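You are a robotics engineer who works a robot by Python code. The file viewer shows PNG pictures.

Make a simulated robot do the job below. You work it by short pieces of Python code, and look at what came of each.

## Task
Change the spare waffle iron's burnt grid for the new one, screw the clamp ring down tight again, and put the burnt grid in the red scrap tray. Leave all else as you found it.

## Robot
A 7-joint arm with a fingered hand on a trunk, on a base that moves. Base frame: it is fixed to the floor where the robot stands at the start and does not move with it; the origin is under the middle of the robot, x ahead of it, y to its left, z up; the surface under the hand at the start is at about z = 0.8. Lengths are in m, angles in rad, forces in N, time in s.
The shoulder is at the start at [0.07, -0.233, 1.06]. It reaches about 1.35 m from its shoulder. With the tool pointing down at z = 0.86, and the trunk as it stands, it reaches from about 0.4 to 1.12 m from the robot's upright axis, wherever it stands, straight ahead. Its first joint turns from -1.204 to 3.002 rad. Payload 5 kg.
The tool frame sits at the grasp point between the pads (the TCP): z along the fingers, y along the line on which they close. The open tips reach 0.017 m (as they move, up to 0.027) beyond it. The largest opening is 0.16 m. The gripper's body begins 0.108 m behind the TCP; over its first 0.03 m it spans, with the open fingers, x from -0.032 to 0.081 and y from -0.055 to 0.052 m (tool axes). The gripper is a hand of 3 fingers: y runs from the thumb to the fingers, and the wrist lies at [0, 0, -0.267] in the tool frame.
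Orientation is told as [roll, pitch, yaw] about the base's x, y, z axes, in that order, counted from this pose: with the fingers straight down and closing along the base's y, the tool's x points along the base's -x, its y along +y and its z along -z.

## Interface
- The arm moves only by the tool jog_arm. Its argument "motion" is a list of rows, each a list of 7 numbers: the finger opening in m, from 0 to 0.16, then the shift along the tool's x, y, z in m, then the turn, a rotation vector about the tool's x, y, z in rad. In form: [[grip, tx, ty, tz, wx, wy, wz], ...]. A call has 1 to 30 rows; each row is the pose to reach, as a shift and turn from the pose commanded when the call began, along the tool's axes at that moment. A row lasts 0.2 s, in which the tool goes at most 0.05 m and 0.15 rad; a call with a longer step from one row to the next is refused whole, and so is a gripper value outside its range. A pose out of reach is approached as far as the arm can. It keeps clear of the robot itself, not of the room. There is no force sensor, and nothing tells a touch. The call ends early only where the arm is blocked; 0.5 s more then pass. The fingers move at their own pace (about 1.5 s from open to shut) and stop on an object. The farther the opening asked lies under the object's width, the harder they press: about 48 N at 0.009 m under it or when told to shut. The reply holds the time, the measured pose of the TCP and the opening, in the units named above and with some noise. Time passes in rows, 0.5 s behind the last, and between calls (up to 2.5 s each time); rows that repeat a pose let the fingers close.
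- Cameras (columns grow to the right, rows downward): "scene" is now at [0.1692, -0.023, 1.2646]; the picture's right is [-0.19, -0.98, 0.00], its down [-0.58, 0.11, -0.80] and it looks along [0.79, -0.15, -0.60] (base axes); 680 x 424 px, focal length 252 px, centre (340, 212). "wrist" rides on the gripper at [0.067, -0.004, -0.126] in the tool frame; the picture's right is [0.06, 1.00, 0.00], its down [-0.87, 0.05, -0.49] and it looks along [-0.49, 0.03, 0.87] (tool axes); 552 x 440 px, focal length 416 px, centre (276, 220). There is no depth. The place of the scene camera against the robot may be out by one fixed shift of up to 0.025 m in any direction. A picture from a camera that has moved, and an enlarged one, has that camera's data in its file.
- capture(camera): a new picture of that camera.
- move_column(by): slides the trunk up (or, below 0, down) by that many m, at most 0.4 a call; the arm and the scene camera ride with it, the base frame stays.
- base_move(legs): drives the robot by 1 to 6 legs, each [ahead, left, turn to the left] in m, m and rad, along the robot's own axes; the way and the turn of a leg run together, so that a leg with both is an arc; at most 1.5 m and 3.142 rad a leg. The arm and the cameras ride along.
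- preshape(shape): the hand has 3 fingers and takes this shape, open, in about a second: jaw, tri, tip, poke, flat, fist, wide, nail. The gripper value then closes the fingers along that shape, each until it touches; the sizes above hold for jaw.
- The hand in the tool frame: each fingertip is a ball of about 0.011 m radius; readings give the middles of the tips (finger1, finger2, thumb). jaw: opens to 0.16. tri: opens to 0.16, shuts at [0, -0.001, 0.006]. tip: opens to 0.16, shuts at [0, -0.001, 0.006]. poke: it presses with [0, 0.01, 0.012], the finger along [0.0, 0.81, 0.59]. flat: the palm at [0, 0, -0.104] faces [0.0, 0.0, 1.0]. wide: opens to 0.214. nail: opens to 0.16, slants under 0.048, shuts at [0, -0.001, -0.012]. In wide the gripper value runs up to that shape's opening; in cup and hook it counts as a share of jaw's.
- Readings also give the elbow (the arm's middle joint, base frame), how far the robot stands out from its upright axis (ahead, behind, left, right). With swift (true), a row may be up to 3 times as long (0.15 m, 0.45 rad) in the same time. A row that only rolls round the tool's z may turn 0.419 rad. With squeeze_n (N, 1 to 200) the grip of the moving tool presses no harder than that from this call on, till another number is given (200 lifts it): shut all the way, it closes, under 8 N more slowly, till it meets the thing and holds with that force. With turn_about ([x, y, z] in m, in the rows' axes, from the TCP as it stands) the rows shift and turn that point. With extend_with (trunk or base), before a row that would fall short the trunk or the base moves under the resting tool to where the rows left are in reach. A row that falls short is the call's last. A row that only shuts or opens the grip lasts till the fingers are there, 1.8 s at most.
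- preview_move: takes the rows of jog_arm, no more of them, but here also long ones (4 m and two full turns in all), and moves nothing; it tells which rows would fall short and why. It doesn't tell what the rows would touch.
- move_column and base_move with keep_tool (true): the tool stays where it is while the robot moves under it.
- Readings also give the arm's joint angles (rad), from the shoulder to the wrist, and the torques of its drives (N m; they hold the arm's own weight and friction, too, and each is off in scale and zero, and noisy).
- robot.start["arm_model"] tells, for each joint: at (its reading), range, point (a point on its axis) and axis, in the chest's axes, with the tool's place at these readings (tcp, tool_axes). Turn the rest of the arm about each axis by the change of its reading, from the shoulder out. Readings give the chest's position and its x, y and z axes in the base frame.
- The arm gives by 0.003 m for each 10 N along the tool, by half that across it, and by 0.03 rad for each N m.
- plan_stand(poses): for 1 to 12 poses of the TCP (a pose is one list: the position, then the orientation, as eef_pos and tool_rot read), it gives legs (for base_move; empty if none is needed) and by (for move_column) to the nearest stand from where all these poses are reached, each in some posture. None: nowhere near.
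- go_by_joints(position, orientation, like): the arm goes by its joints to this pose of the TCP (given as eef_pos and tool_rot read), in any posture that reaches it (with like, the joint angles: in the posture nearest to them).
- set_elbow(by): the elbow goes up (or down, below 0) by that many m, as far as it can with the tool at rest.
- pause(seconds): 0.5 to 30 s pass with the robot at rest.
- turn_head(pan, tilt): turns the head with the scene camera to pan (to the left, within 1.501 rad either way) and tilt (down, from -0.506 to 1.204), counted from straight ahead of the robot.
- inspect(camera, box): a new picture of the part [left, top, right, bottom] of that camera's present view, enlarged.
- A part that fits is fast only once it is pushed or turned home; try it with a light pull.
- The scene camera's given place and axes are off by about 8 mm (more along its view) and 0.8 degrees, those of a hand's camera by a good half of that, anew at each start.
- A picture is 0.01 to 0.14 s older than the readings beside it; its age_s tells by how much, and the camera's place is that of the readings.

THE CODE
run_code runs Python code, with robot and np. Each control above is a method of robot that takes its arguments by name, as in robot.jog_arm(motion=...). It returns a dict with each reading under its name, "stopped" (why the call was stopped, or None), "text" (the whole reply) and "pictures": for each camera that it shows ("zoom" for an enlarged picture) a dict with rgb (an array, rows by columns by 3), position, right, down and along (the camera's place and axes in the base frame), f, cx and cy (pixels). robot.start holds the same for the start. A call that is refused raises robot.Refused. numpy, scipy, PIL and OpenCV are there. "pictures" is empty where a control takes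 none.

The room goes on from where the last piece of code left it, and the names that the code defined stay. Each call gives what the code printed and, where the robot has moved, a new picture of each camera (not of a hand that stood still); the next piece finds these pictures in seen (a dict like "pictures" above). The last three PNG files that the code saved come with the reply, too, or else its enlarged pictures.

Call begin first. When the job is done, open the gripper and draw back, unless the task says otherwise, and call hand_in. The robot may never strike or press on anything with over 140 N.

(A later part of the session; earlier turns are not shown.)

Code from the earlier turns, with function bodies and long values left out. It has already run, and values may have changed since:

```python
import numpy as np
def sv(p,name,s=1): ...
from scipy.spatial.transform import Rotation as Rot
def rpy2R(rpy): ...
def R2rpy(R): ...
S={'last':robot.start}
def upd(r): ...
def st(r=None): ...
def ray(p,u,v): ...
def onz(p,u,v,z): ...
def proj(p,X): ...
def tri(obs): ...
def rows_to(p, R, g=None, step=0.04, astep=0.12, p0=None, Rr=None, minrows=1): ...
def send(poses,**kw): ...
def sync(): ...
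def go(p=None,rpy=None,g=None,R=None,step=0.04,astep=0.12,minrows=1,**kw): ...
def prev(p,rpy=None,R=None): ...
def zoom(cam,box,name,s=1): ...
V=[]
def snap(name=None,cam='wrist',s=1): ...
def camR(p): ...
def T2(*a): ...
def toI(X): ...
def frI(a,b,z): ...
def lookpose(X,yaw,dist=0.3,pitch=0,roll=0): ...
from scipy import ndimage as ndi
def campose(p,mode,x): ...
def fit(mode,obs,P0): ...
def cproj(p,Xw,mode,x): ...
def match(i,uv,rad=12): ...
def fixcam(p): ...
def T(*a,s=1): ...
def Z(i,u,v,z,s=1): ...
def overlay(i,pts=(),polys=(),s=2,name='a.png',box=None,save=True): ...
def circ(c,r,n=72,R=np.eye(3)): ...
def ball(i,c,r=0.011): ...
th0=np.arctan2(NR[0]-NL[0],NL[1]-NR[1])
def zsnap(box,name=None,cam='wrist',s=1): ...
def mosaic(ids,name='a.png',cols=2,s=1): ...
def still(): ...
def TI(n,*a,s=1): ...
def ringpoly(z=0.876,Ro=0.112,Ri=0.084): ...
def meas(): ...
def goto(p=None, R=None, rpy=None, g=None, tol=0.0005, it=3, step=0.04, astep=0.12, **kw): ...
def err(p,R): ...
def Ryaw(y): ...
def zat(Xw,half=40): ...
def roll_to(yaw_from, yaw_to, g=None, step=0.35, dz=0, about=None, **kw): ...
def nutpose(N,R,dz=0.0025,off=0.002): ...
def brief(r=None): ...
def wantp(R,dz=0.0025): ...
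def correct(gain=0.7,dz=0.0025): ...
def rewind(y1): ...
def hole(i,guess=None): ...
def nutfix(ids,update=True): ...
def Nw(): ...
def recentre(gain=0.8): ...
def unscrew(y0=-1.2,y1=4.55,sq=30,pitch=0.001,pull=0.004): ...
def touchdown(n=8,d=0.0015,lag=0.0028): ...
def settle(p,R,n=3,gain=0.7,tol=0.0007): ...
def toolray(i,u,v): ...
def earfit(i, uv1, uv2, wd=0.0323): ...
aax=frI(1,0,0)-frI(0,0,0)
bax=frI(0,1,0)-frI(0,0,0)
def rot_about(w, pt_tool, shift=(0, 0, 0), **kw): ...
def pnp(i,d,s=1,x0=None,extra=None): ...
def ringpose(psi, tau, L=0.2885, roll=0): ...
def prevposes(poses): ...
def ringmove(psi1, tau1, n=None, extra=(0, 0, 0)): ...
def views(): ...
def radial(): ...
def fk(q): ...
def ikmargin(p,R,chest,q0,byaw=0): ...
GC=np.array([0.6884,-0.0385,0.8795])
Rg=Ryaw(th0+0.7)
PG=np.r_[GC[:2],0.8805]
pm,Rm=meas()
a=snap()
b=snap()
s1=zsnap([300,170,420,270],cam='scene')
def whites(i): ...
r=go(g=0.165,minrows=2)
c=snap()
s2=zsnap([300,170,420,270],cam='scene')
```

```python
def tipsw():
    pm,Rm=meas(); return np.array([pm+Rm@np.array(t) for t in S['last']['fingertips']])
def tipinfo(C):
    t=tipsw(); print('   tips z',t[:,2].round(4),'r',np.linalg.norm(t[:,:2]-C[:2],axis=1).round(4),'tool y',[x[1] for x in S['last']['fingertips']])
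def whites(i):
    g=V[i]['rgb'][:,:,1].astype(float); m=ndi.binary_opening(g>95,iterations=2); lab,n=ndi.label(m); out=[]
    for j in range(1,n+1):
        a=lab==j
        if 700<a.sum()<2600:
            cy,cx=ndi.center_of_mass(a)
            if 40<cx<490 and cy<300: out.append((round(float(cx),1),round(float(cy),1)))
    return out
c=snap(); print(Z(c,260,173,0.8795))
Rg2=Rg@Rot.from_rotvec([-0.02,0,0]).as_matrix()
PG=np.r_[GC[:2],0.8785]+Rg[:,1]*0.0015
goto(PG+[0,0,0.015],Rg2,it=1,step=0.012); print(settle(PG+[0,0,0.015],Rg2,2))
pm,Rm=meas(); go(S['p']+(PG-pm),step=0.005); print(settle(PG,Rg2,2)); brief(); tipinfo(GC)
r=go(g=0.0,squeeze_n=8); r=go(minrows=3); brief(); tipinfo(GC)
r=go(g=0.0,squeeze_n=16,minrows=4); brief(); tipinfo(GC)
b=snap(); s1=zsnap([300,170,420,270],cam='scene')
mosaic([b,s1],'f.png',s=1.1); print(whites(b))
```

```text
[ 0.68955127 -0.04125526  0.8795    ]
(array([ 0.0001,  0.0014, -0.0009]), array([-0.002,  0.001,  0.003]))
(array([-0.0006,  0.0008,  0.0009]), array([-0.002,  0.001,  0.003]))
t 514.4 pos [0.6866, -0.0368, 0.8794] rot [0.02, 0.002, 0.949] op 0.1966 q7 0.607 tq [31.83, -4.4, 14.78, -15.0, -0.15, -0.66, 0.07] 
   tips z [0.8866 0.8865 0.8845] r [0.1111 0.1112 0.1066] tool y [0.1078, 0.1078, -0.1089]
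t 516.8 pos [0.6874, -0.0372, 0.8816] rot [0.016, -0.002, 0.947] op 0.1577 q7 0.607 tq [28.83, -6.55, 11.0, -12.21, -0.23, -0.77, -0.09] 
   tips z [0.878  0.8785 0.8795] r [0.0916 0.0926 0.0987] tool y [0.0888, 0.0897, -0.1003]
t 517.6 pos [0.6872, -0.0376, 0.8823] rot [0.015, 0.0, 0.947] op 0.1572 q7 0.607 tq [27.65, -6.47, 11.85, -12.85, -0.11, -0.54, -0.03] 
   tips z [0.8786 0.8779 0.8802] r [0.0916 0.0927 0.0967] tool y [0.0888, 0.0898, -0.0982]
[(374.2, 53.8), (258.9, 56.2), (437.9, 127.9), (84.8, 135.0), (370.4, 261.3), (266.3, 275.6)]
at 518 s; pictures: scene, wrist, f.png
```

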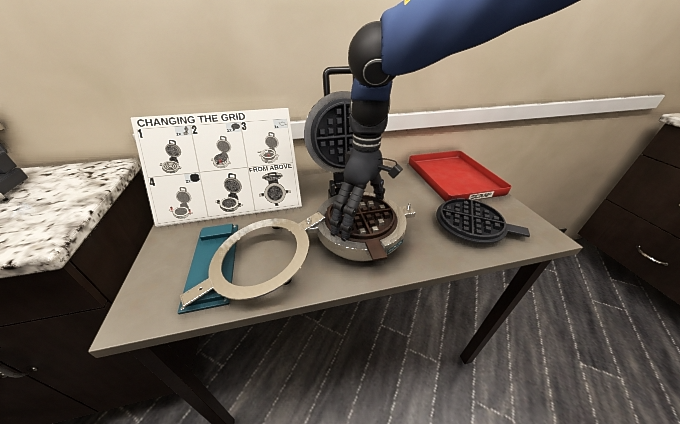

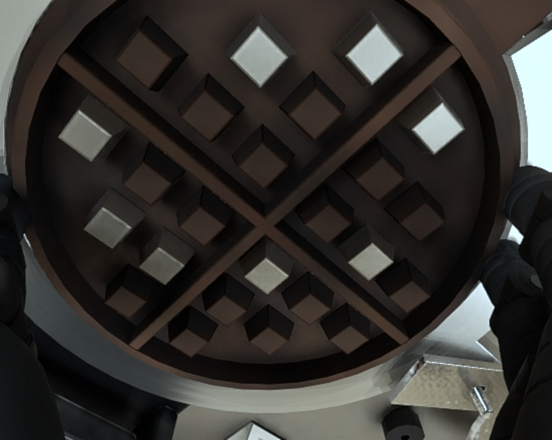

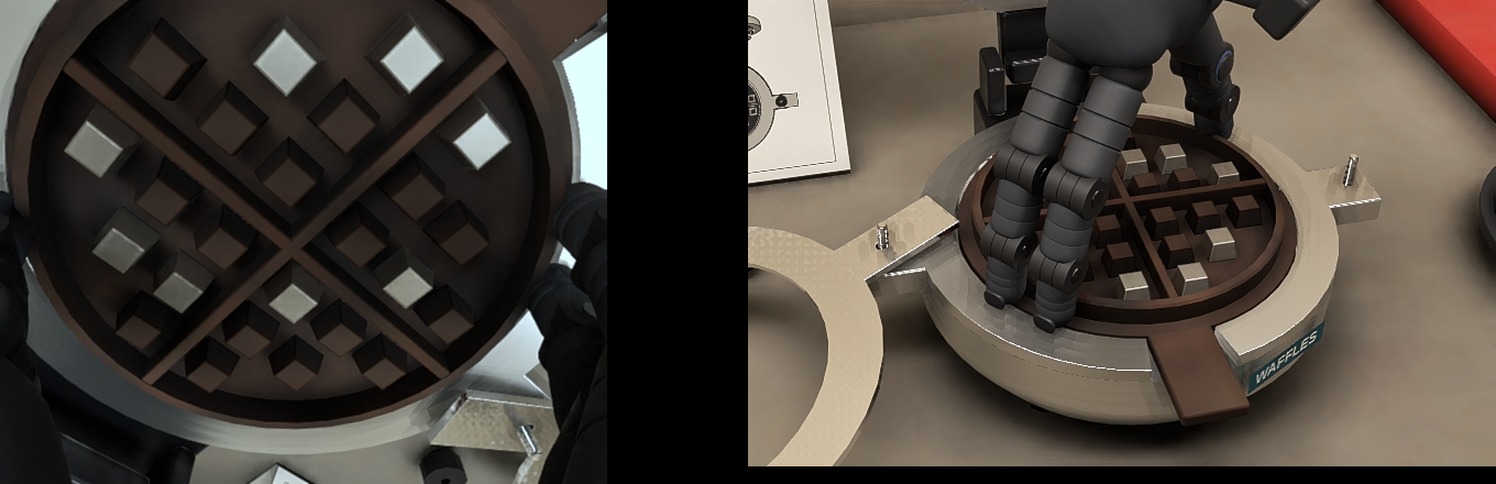

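```python
ref=np.array(whites(b))
def slip(i):
    w=np.array(whites(i)); d=[(w[np.linalg.norm(w-q,axis=1).argmin()]-q) for q in ref]; return np.array(d).round(1)
for k in range(5):
    go(S['p']+[0,0,0.0025],minrows=2); brief(); c=snap(); tipinfo(GC); d=slip(c); print('   ',d.tolist())
    if np.abs(d).max()>7 or S['last']['opening']<0.152: break
s2=zsnap([300,170,420,270],cam='scene')
mosaic([c,s2],'f.png',s=1.1)
```

```text
t 518.3 pos [0.6873, -0.0376, 0.8826] rot [0.015, 0.001, 0.948] op 0.1572 q7 0.607 tq [29.91, -4.74, 14.33, -15.97, -0.1, -0.7, -0.09] 
   tips z [0.8783 0.8782 0.8805] r [0.091  0.0926 0.0968] tool y [0.0883, 0.0898, -0.0982]
    [[0.0, -0.2], [0.1, -0.4], [0.0, -0.4], [0.4, -0.5], [-0.1, -0.3], [0.2, -0.4]]
t 519.0 pos [0.6873, -0.0372, 0.8838] rot [0.015, 0.001, 0.948] op 0.1571 q7 0.607 tq [33.33, -4.24, 14.2, -15.01, -1.93, -0.69, -0.12] 
   tips z [0.8795 0.8794 0.8798] r [0.0912 0.0929 0.0973] tool y [0.0883, 0.0898, -0.099]
    [[-0.2, 0.0], [0.1, 0.1], [-0.3, -0.2], [0.9, -0.2], [-0.1, -0.4], [0.2, -0.6]]
t 519.7 pos [0.6874, -0.0373, 0.8841] rot [0.012, 0.0, 0.949] op 0.157 q7 0.609 tq [34.12, -3.14, 16.83, -17.16, -0.89, -0.55, -0.05] 
   tips z [0.8796 0.879  0.8818] r [0.091  0.0918 0.0974] tool y [0.0883, 0.0889, -0.0989]
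    [[-2.0, -1.0], [-1.2, -1.0], [-2.1, -1.4], [0.8, -1.6], [-1.3, -1.9], [-0.6, -2.3]]
t 520.6 pos [0.6864, -0.0368, 0.8898] rot [0.004, -0.002, 0.948] op 0.1568 q7 0.611 tq [30.74, -3.65, 12.85, -16.58, -1.11, -0.71, -0.25] 
   tips z [0.8837 0.8843 0.8876] r [0.0898 0.0915 0.0959] tool y [0.0861, 0.0876, -0.0985]
    [[-8.2, -3.3], [-5.1, -4.3], [-8.3, -3.8], [3.0, -8.4], [-6.6, -5.9], [-4.4, -8.5]]
at 521 s; pictures: scene, wrist, f.png
```

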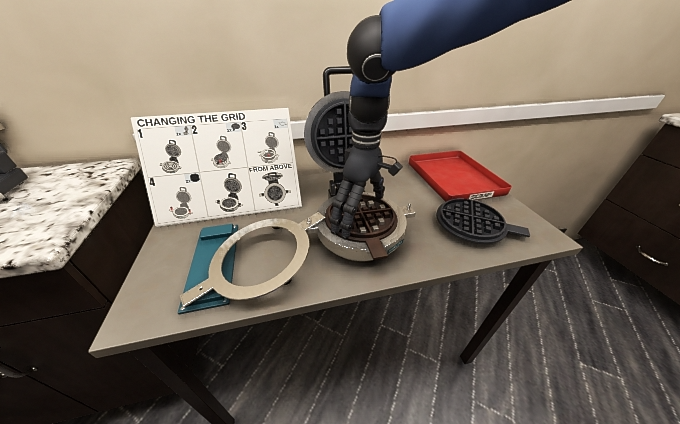

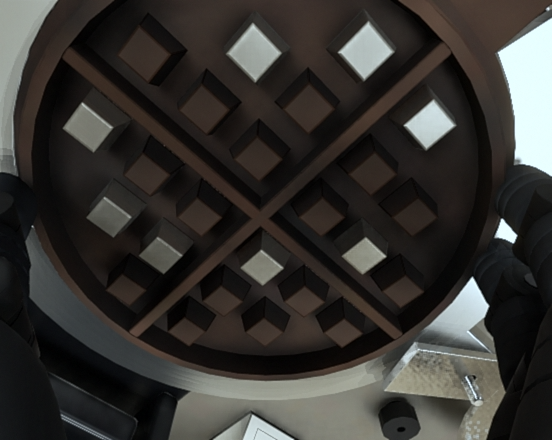

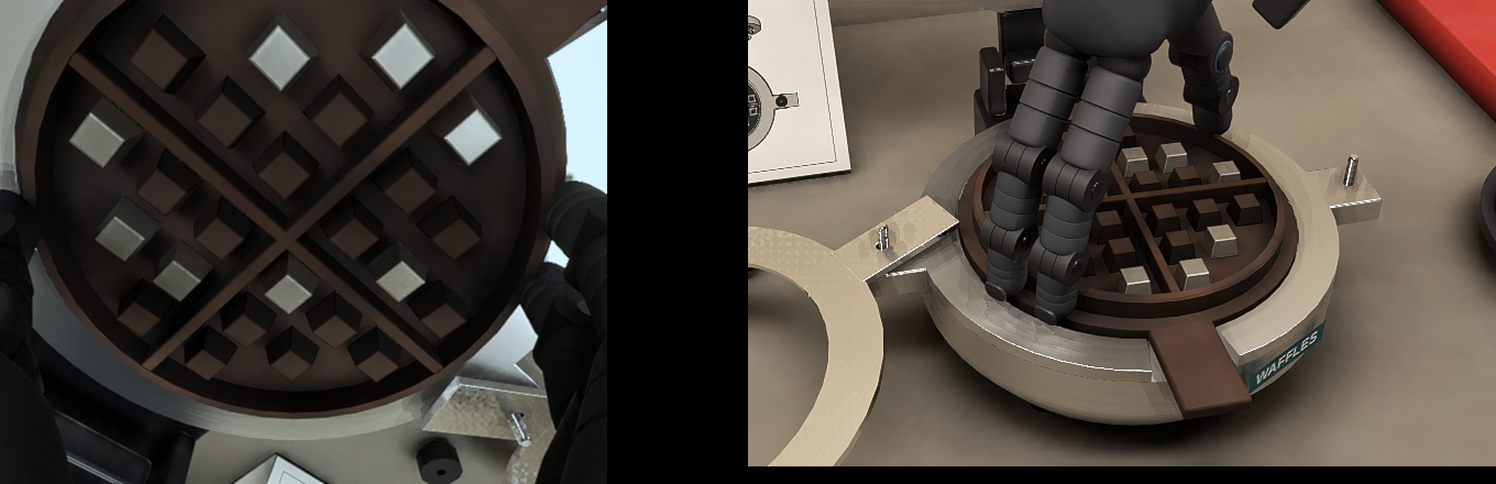

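```python
go(S['p']+[0,0,-0.004],minrows=2); brief()
r=go(g=0.195,minrows=3,squeeze_n=200); brief()
go(S['p']+[0,0,0.04],step=0.01); brief()
c=snap(); s2=zsnap([355,230,405,265],cam='scene')
mosaic([c,s2],'f.png',s=1.1)
```

```text
t 521.2 pos [0.685, -0.036, 0.8889] rot [-0.013, 0.0, 0.949] op 0.1568 q7 0.62 tq [28.92, -2.42, 10.02, -17.17, -0.86, -1.07, -0.11] 
t 523.0 pos [0.6868, -0.0366, 0.8855] rot [0.019, 0.002, 0.949] op 0.1932 q7 0.606 tq [31.3, -5.43, 16.18, -15.19, -0.36, -0.62, -0.05] 
t 524.4 pos [0.6874, -0.0384, 0.9245] rot [0.019, 0.0, 0.949] op 0.1932 q7 0.59 tq [30.84, -4.56, 14.85, -16.9, -0.33, -0.54, -0.02]
at 524 s; pictures: scene, wrist, f.png
```

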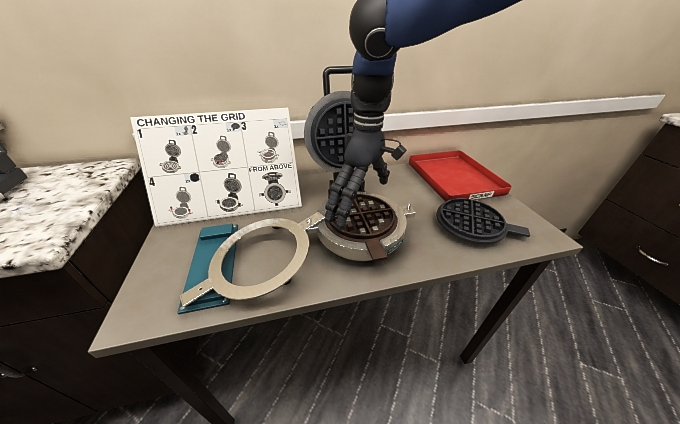

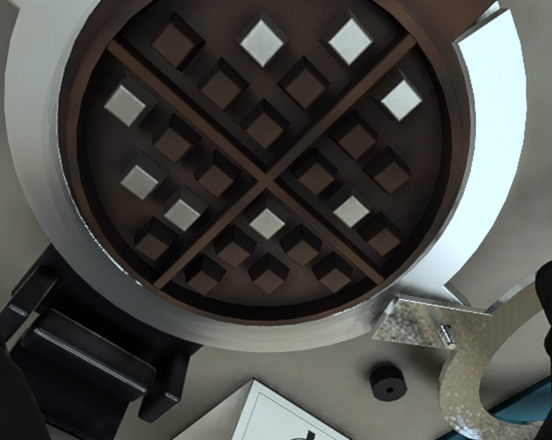

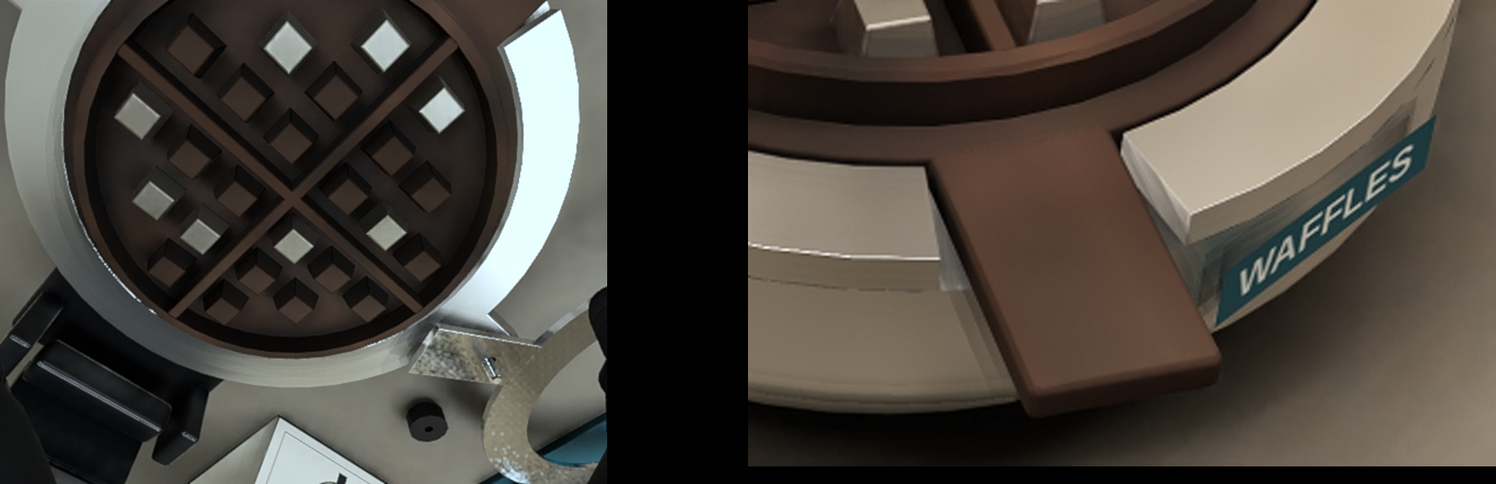

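```python
go(S['p']+[0,0,0.03])
goto(frI(-0.14,0,0.96),Ryaw(th0+0.315),it=1)
r=upd(robot.preshape(shape='nail')); S['g']=0.16
go(g=0.047,minrows=2)
yT=th0+0.315; RT=Ryaw(yT)
PT0=frI(-0.137,0,0.8565)+RT@[0.0075,0.001,0]
goto(PT0+[0,0,0.04],RT,it=2,step=0.02); brief()
sync(); roll_to(yT,yT+2.0,step=0.3); t1=zat(frI(-0.13,0,0.865),85); sv(V[t1],'f.png',2)
roll_to(yT+2.0,yT,step=0.3); t2=zat(frI(-0.13,0,0.865),85); sv(V[t2],'g.png',2); brief(); print(t1,t2)
```

```text
t 531.9 pos [0.5508, -0.0738, 0.8963] rot [-0.001, 0.001, 0.564] op 0.0483 q7 1.196 tq [26.63, -7.43, 14.04, -13.98, -0.58, -0.71, -0.02] 
t 535.4 pos [0.5507, -0.0736, 0.8951] rot [0.004, -0.008, 0.556] op 0.0483 q7 1.206 tq [27.31, -7.94, 13.43, -14.53, 0.07, -0.63, -0.05] 
230 231
at 535 s; pictures: scene, wrist, f.png, g.png
```

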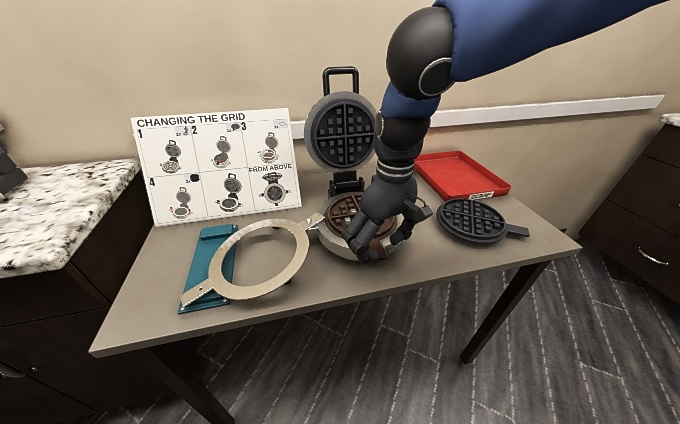

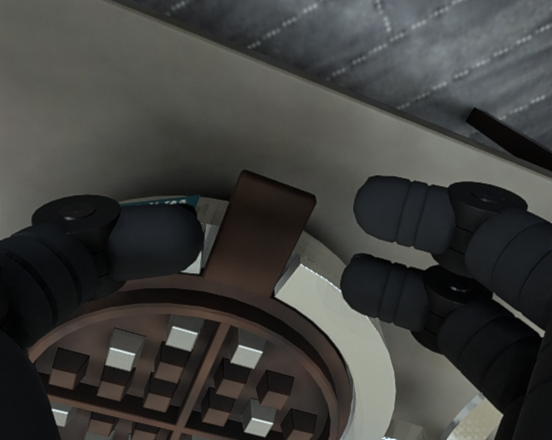

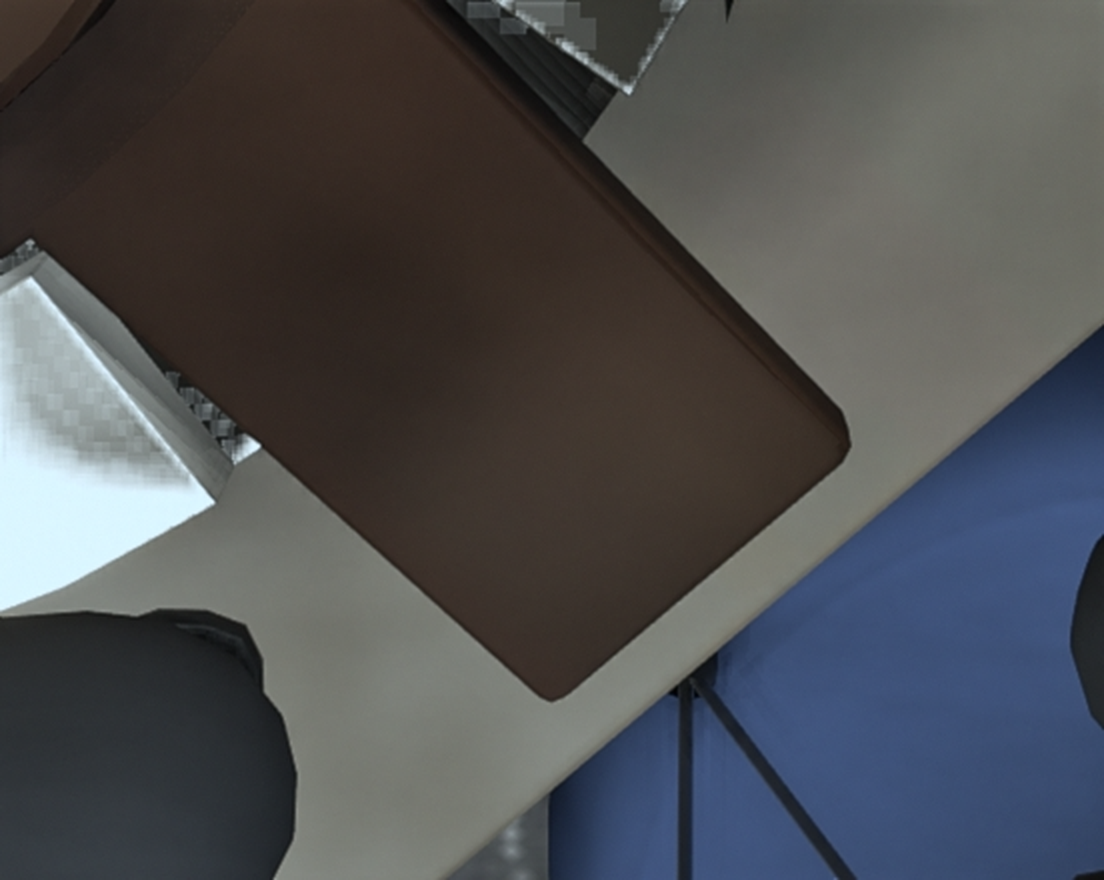

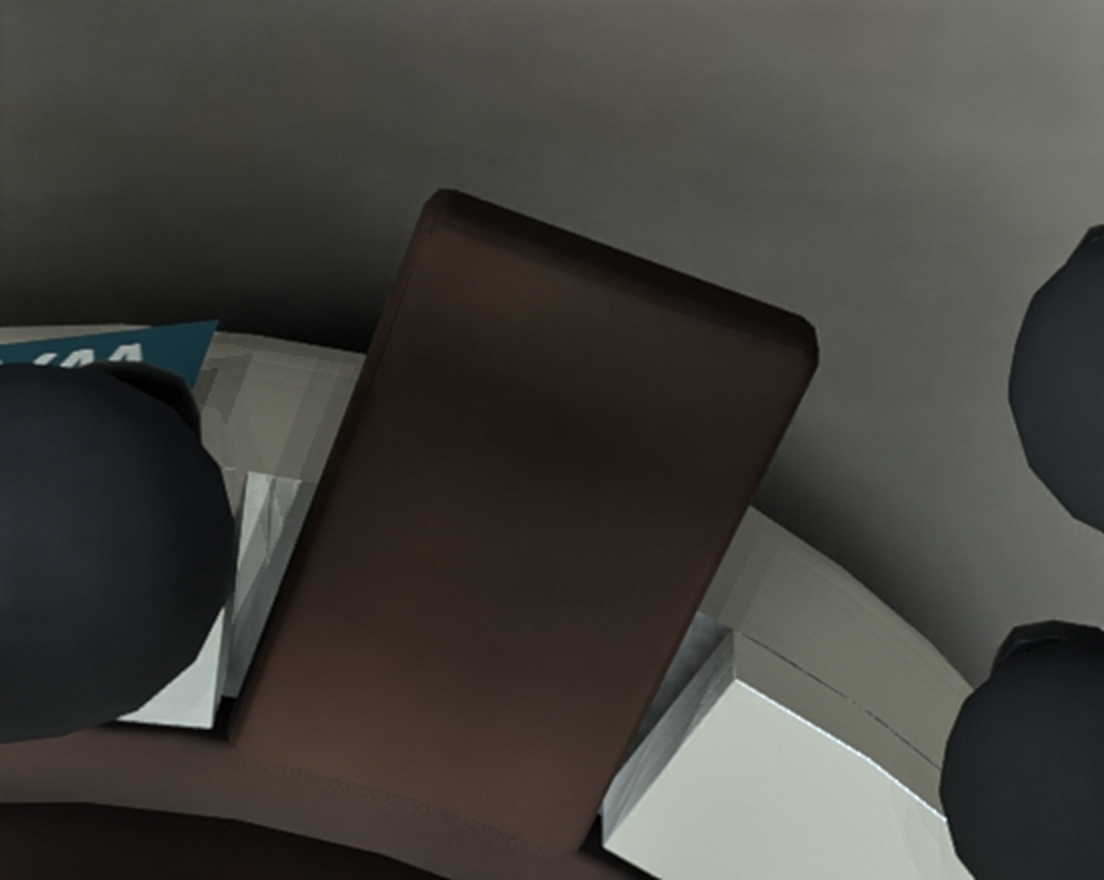

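```python
ta=TI('tab+',(230,551,703),(231,815,366),s=2)
tb=TI('tab-',(230,850,455),(231,425,228),s=2)
no=TI('notch out+',(230,214,501),(231,737,680),s=2)
ni=TI('notch in+',(230,31,277),(231,604,847),s=2)
nb=TI('notch bot+',(230,233,462),(231,734,630),s=2)
print(toI(Z(230,629,93,no[2],2)),toI(Z(231,212,727,no[2],2)))
for dz in (0.005,0.006,0.007,0.008): print(dz,toI(Z(231,620,250,ta[2]-dz,2)).round(4))
```

```text
tab+ [ 0.5449 -0.0573  0.867 ] I: [-0.1457  0.0167  0.867 ] 1.9
tab- [ 0.5527 -0.0899  0.8678] I: [-0.1461 -0.0168  0.8678] 0.7
notch out+ [ 0.5739 -0.0434  0.8665] I: [-0.1142  0.0231  0.8665] 1.4
notch in+ [ 0.5961 -0.0423  0.8669] I: [-0.0924  0.0188  0.8669] 1.5
notch bot+ [ 0.5739 -0.0433  0.8584] I: [-0.1142  0.0232  0.8584] 1.8
[-0.11420868 -0.02391136  0.8665    ] [-0.09217277 -0.01892275  0.8665    ]
0.005 [-1.475e-01 -8.000e-04  8.620e-01]
0.006 [-1.471e-01 -6.000e-04  8.610e-01]
0.007 [-1.467e-01 -4.000e-04  8.600e-01]
0.008 [-1.462e-01 -3.000e-04  8.590e-01]
at 535 s; pictures: none, as the robot has not moved
```

```python
PT0=frI(-0.135,0,0.8562)+RT@[0.0075,0.0005,0]
pm,Rm=meas(); goto(PT0+[0,0,0.018],RT,it=1,step=0.01); print(settle(PT0+[0,0,0.018],RT,2))
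a=snap()
pm,Rm=meas(); go(S['p']+(PT0-pm),step=0.005); print(settle(PT0,RT,2)); brief()
b=snap()
r=go(g=0.02,squeeze_n=35); r=go(minrows=3); brief(); print(r['fingertips'])
c=zsnap([136,130,416,354]); s2=zsnap([335,225,415,275],cam='scene')
mosaic([a,b,c,s2],'f.png',s=1.1)
```

```text
(array([ 0.0001, -0.0006, -0.0001]), array([ 0.001,  0.002, -0.004]))
(array([ 0.0008, -0.002 ,  0.0004]), array([-0.003, -0.003,  0.004]))
t 540.2 pos [0.5536, -0.0765, 0.8566] rot [-0.004, -0.001, 0.565] op 0.0483 q7 1.199 tq [26.96, -7.69, 13.63, -12.6, -0.21, -0.67, -0.09] 
t 542.6 pos [0.5531, -0.0756, 0.8576] rot [-0.004, -0.003, 0.565] op 0.023 q7 1.197 tq [25.69, -7.64, 12.01, -11.99, -0.9, -0.77, -0.07] 
[[0.0148, 0.015, -0.0144], [-0.0149, 0.0262, -0.0108], [0.0003, -0.0214, -0.0138]]
at 543 s; pictures: scene, wrist, f.png
```

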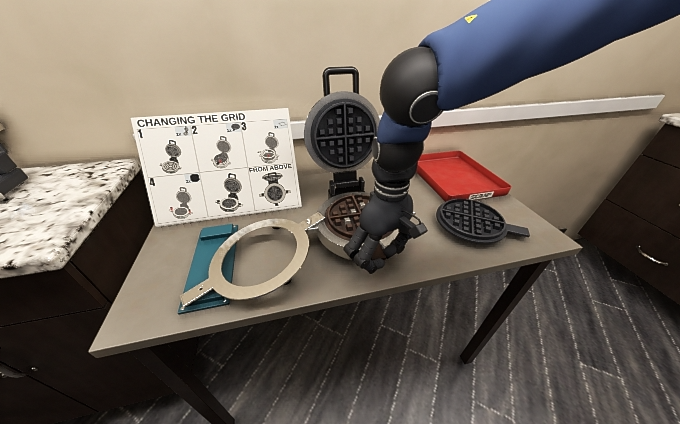

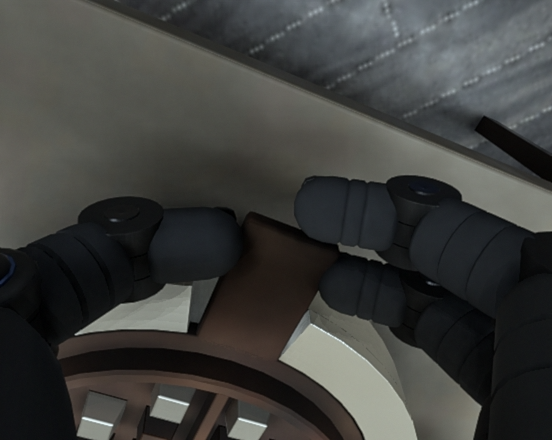

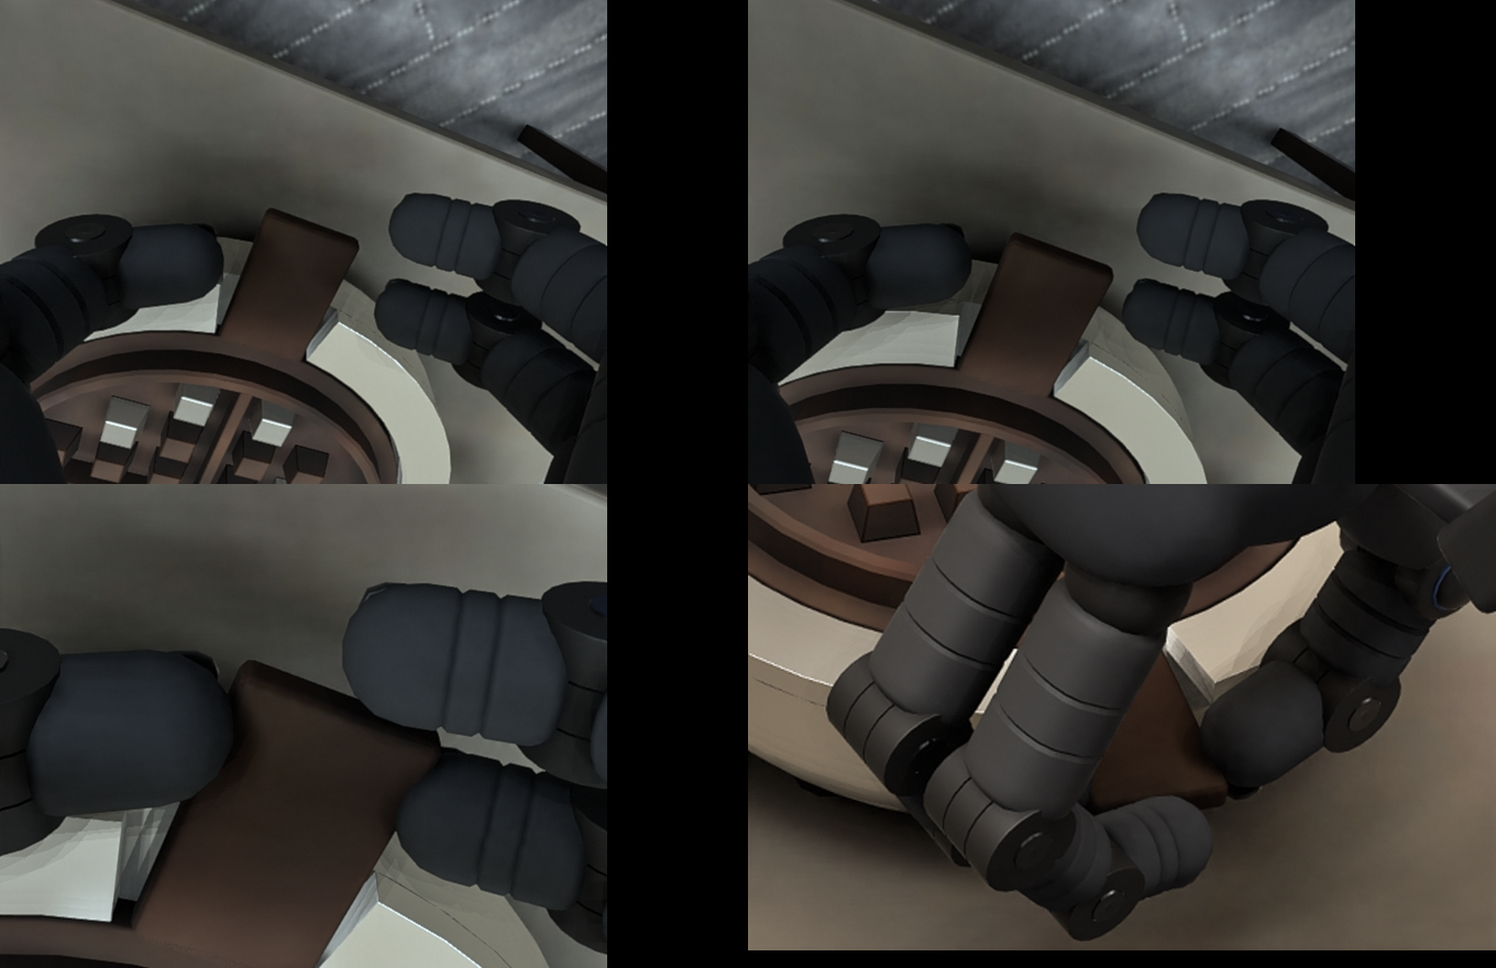

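```python
r=go(g=0.008,squeeze_n=40); r=go(minrows=3); brief(); print(r['fingertips'])
c=zsnap([136,130,416,354]); s1=zsnap([300,170,420,280],cam='scene')
GB=frI(0.093,0,0.859)   # back lower edge: the hinge line
def hinge(dt,n=4,shift=(0,0,0)):
    # raise the front about the grid's back edge
    poses=[]
    for k in range(1,n+1):
        Q=Rot.from_rotvec(bax*dt*k/n).as_matrix()
        poses.append((GB+Q@(S['p']-GB)+np.array(shift)*k/n,Q@S['R'],S['g']))
    return send(poses)
hinge(0.04); brief(); print(S['last']['fingertips'])
c2=zsnap([136,130,416,354]); s2=zsnap([300,170,420,280],cam='scene')
mosaic([c,s1,c2,s2],'f.png',s=1.1)
```

```text
t 544.0 pos [0.5547, -0.0763, 0.8582] rot [-0.004, -0.003, 0.565] op 0.016 q7 1.196 tq [24.94, -8.57, 14.41, -10.28, 1.82, -0.48, -0.13] 
[[0.015, 0.0036, -0.0197], [-0.0152, 0.0267, -0.0111], [-0.0007, -0.0201, -0.0135]]
t 545.1 pos [0.554, -0.0772, 0.863] rot [0.005, 0.037, 0.563] op 0.0144 q7 1.183 tq [29.24, -8.8, 19.23, -12.83, 1.8, -0.29, -0.02] 
[[0.0149, 0.0037, -0.0191], [-0.0147, 0.0275, -0.0107], [-0.0001, -0.0197, -0.0127]]
at 545 s; pictures: scene, wrist, f.png
```

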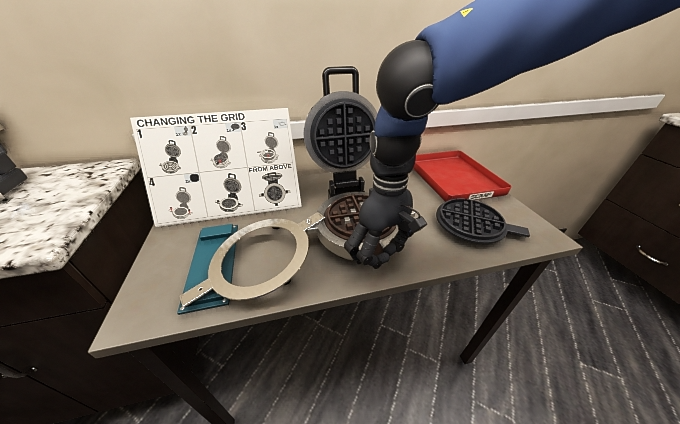

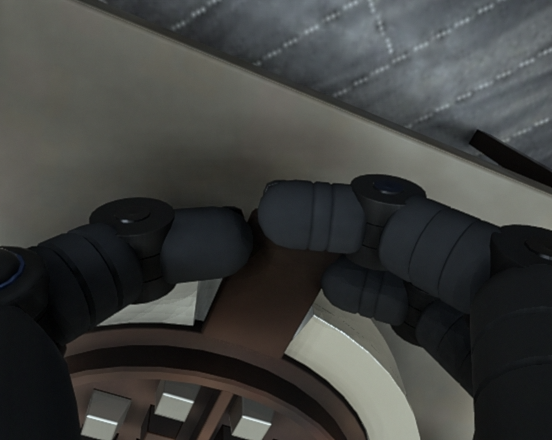

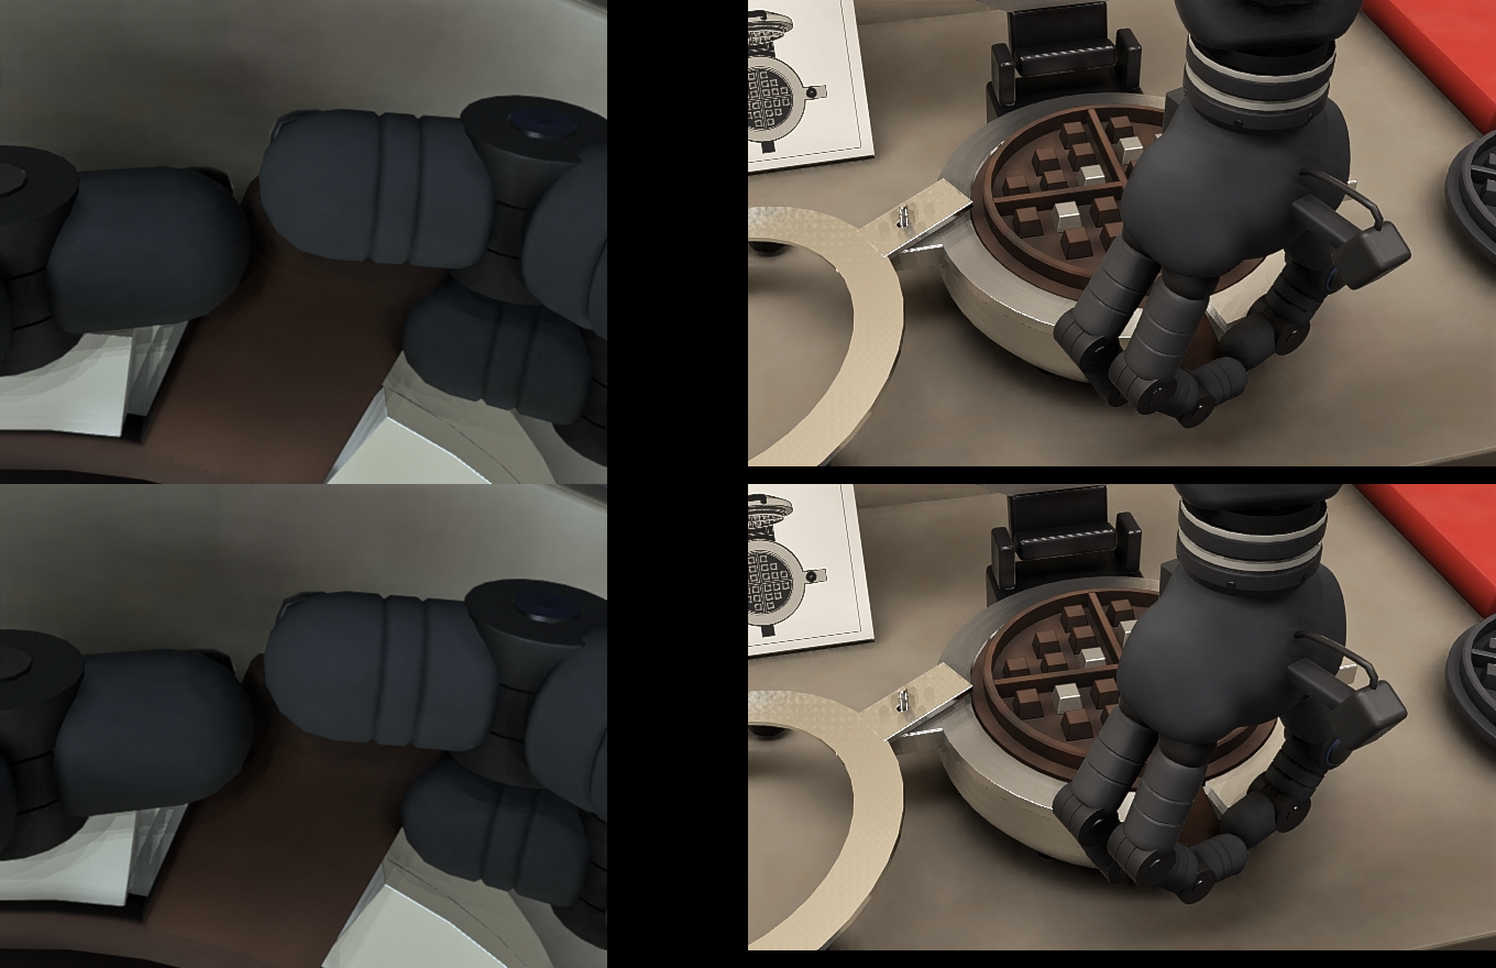

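```python
ids=[]
for k in range(2):
    hinge(0.033); brief(); print(S['last']['fingertips'])
    ids+=[snap(),zsnap([300,170,420,280],cam='scene')]
mosaic(ids,'f.png',s=1.1)
```

```text
t 546.3 pos [0.5539, -0.0749, 0.872] rot [0.017, 0.074, 0.564] op 0.0138 q7 1.164 tq [29.09, -6.81, 16.0, -14.45, -0.04, -1.07, -0.09] 
[[0.0152, 0.0053, -0.0181], [-0.0149, 0.0257, -0.0106], [0.0, -0.0201, -0.012]]
t 547.4 pos [0.5534, -0.0742, 0.8803] rot [0.029, 0.101, 0.564] op 0.0146 q7 1.15 tq [27.48, -8.71, 14.84, -13.57, -0.22, -0.36, -0.09] 
[[0.0148, 0.0061, -0.018], [-0.0149, 0.0257, -0.0106], [0.0, -0.0201, -0.012]]
at 547 s; pictures: scene, wrist, f.png
```

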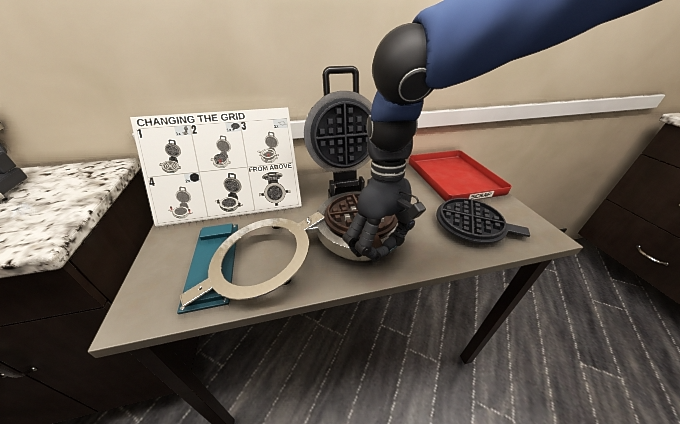

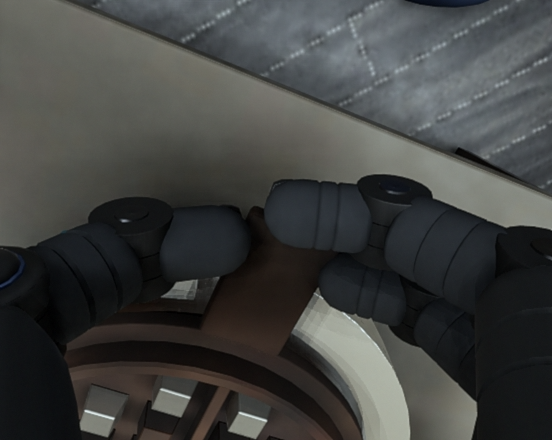

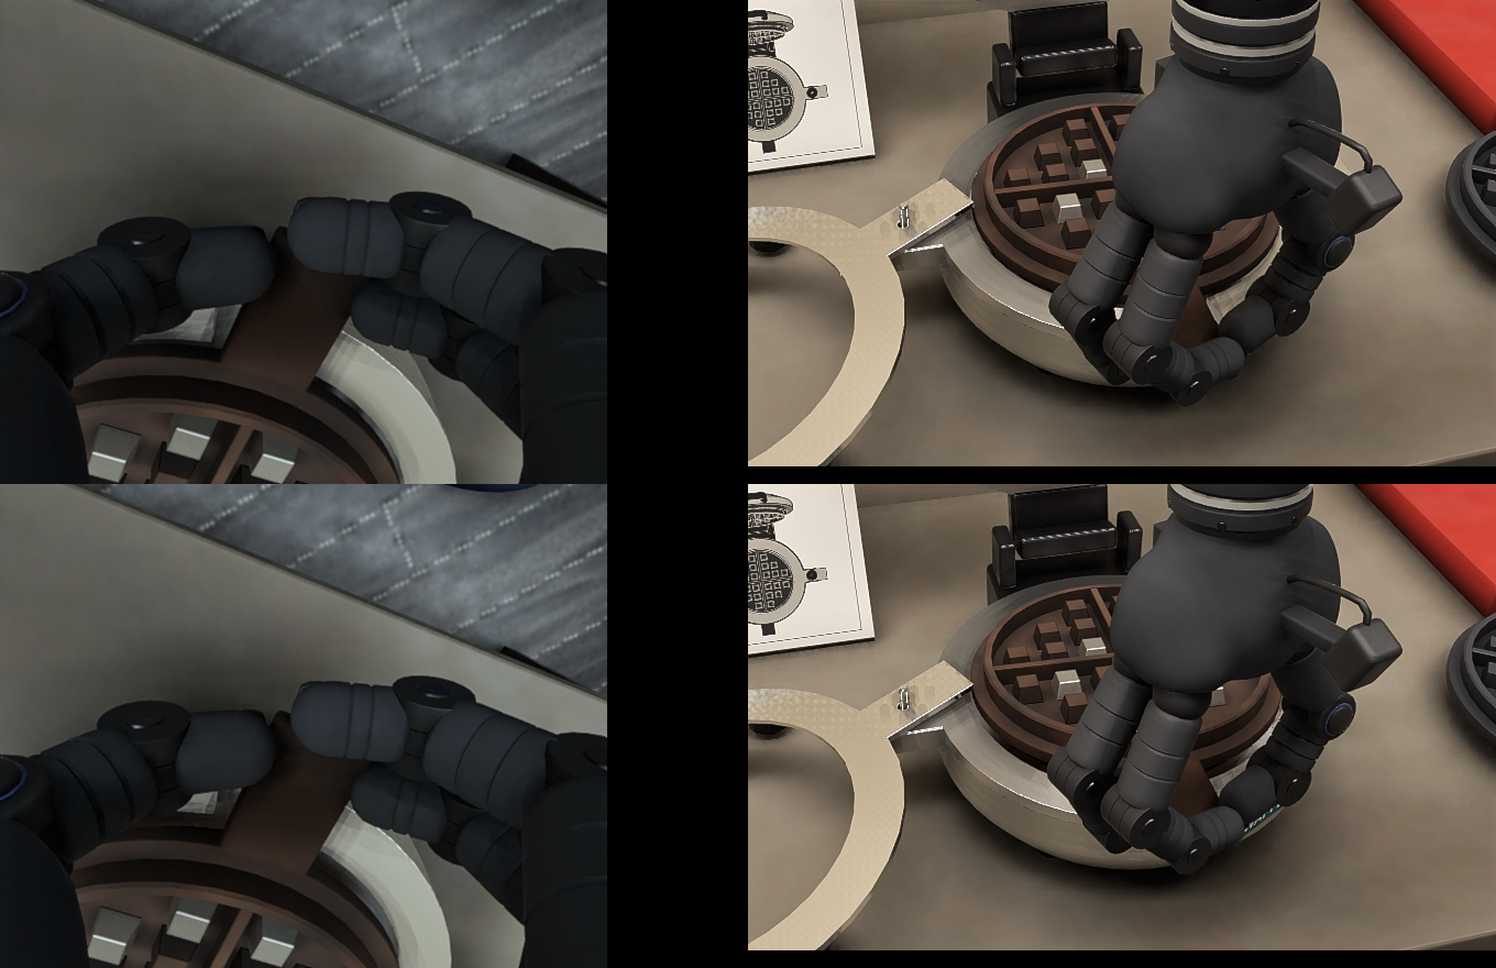

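```python
ids=[]
for k in range(3):
    d=[0.006,0.009,0.015][k]
    if k==2: hinge(0.03,shift=-d*aax,n=5)
    else: go(S['p']-d*aax,step=0.003)
    GB=GB-d*aax
    brief(); print(S['last']['fingertips'],toI(meas()[0]).round(4),toI(S['p']).round(4))
    ids+=[snap(),zsnap([300,170,420,280],cam='scene')]
    if S['last']['opening']<0.010 or abs(S['last']['joint torques'][5]+0.6)>2.0: break
mosaic(ids,'f.png',s=0.9)
```

```text
t 548.1 pos [0.548, -0.0762, 0.8792] rot [0.029, 0.101, 0.566] op 0.0146 q7 1.159 tq [28.6, -6.79, 15.46, -13.29, -0.23, -0.06, -0.14] 
[[0.0148, 0.0061, -0.018], [-0.0149, 0.0257, -0.0106], [0.0, -0.0201, -0.012]] [-0.1473 -0.0024  0.8792] [-0.1474 -0.0024  0.8803]
t 549.4 pos [0.54, -0.0781, 0.8802] rot [0.029, 0.101, 0.566] op 0.0146 q7 1.171 tq [28.17, -6.6, 15.42, -13.11, -0.53, -0.15, -0.12] 
[[0.0148, 0.0061, -0.018], [-0.0149, 0.0257, -0.0106], [0.0, -0.0201, -0.012]] [-0.1556 -0.0023  0.8802] [-0.1564 -0.0024  0.8803]
t 550.9 pos [0.5256, -0.0832, 0.8883] rot [0.037, 0.128, 0.569] op 0.0146 q7 1.18 tq [28.5, -6.97, 15.03, -13.28, -0.49, -0.19, -0.07] 
[[0.0148, 0.0061, -0.018], [-0.0149, 0.0257, -0.0106], [0.0, -0.0201, -0.012]] [-0.1708 -0.0037  0.8883] [-0.1707 -0.0024  0.8873]
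at 551 s; pictures: scene, wrist, f.png
```

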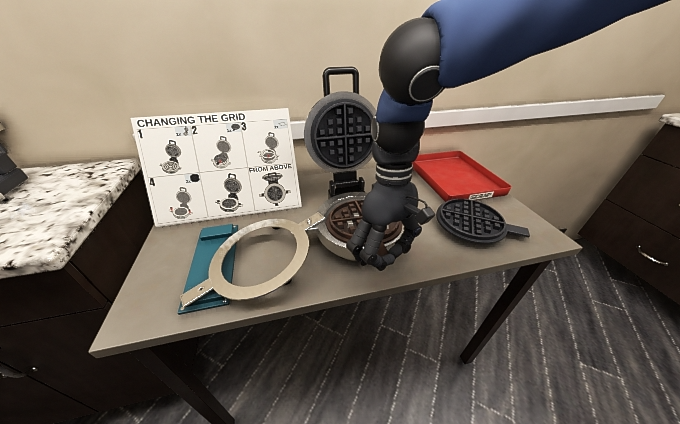

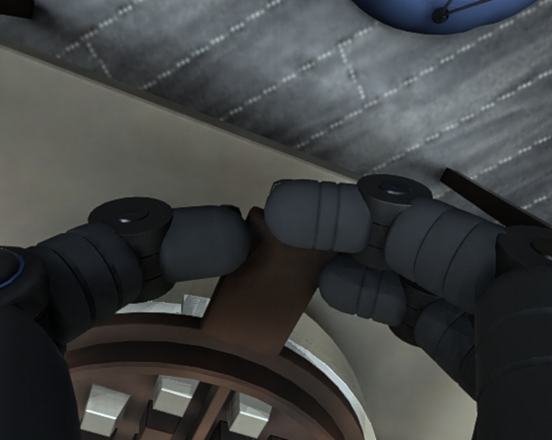

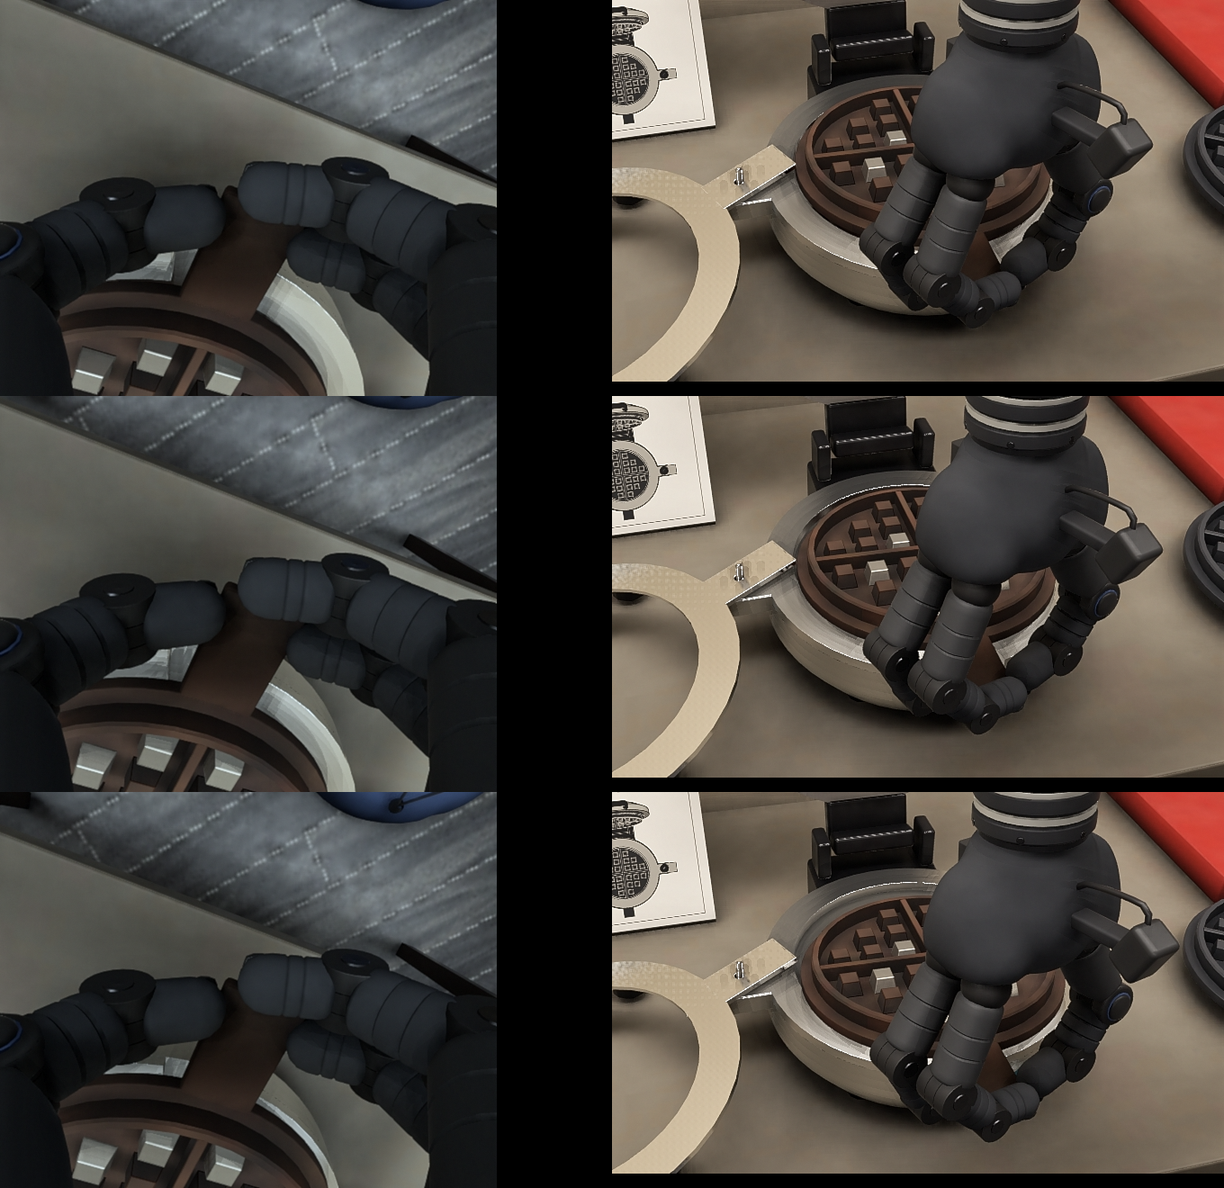

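```python
ids=[]
for d in (0.026,0.026):
    go(S['p']-d*aax,step=0.004); GB=GB-d*aax
    brief(); print(S['last']['fingertips'],toI(meas()[0]).round(4))
    if S['last']['opening']<0.010 or abs(S['last']['joint torques'][5]+0.6)>2.0: break
ids+=[snap(),zsnap([300,170,440,290],cam='scene')]
hinge(-0.05,n=5); brief(); print(toI(meas()[0]).round(4))
ids+=[snap(),zsnap([300,170,440,290],cam='scene')]
mosaic(ids,'f.png',s=1.1)
```

```text
t 552.5 pos [0.5009, -0.0879, 0.888] rot [0.034, 0.13, 0.569] op 0.0146 q7 1.225 tq [26.59, -8.02, 14.83, -12.43, -0.37, -0.16, -0.08] 
[[0.0148, 0.0061, -0.018], [-0.0149, 0.0257, -0.0106], [0.0, -0.0201, -0.012]] [-0.1959 -0.0022  0.888 ]
t 554.4 pos [0.4757, -0.095, 0.889] rot [0.034, 0.13, 0.569] op 0.0146 q7 1.271 tq [26.04, -8.55, 13.67, -12.48, -0.35, -0.09, 0.01] 
[[0.0148, 0.0061, -0.018], [-0.0149, 0.0257, -0.0106], [0.0, -0.0201, -0.012]] [-0.222 -0.003  0.889]
t 555.8 pos [0.4732, -0.0955, 0.8768] rot [0.018, 0.079, 0.567] op 0.0147 q7 1.295 tq [24.75, -8.28, 12.13, -12.54, -0.87, -0.72, 0.11] 
[-0.2246 -0.0028  0.8768]
at 556 s; pictures: scene, wrist, f.png
```

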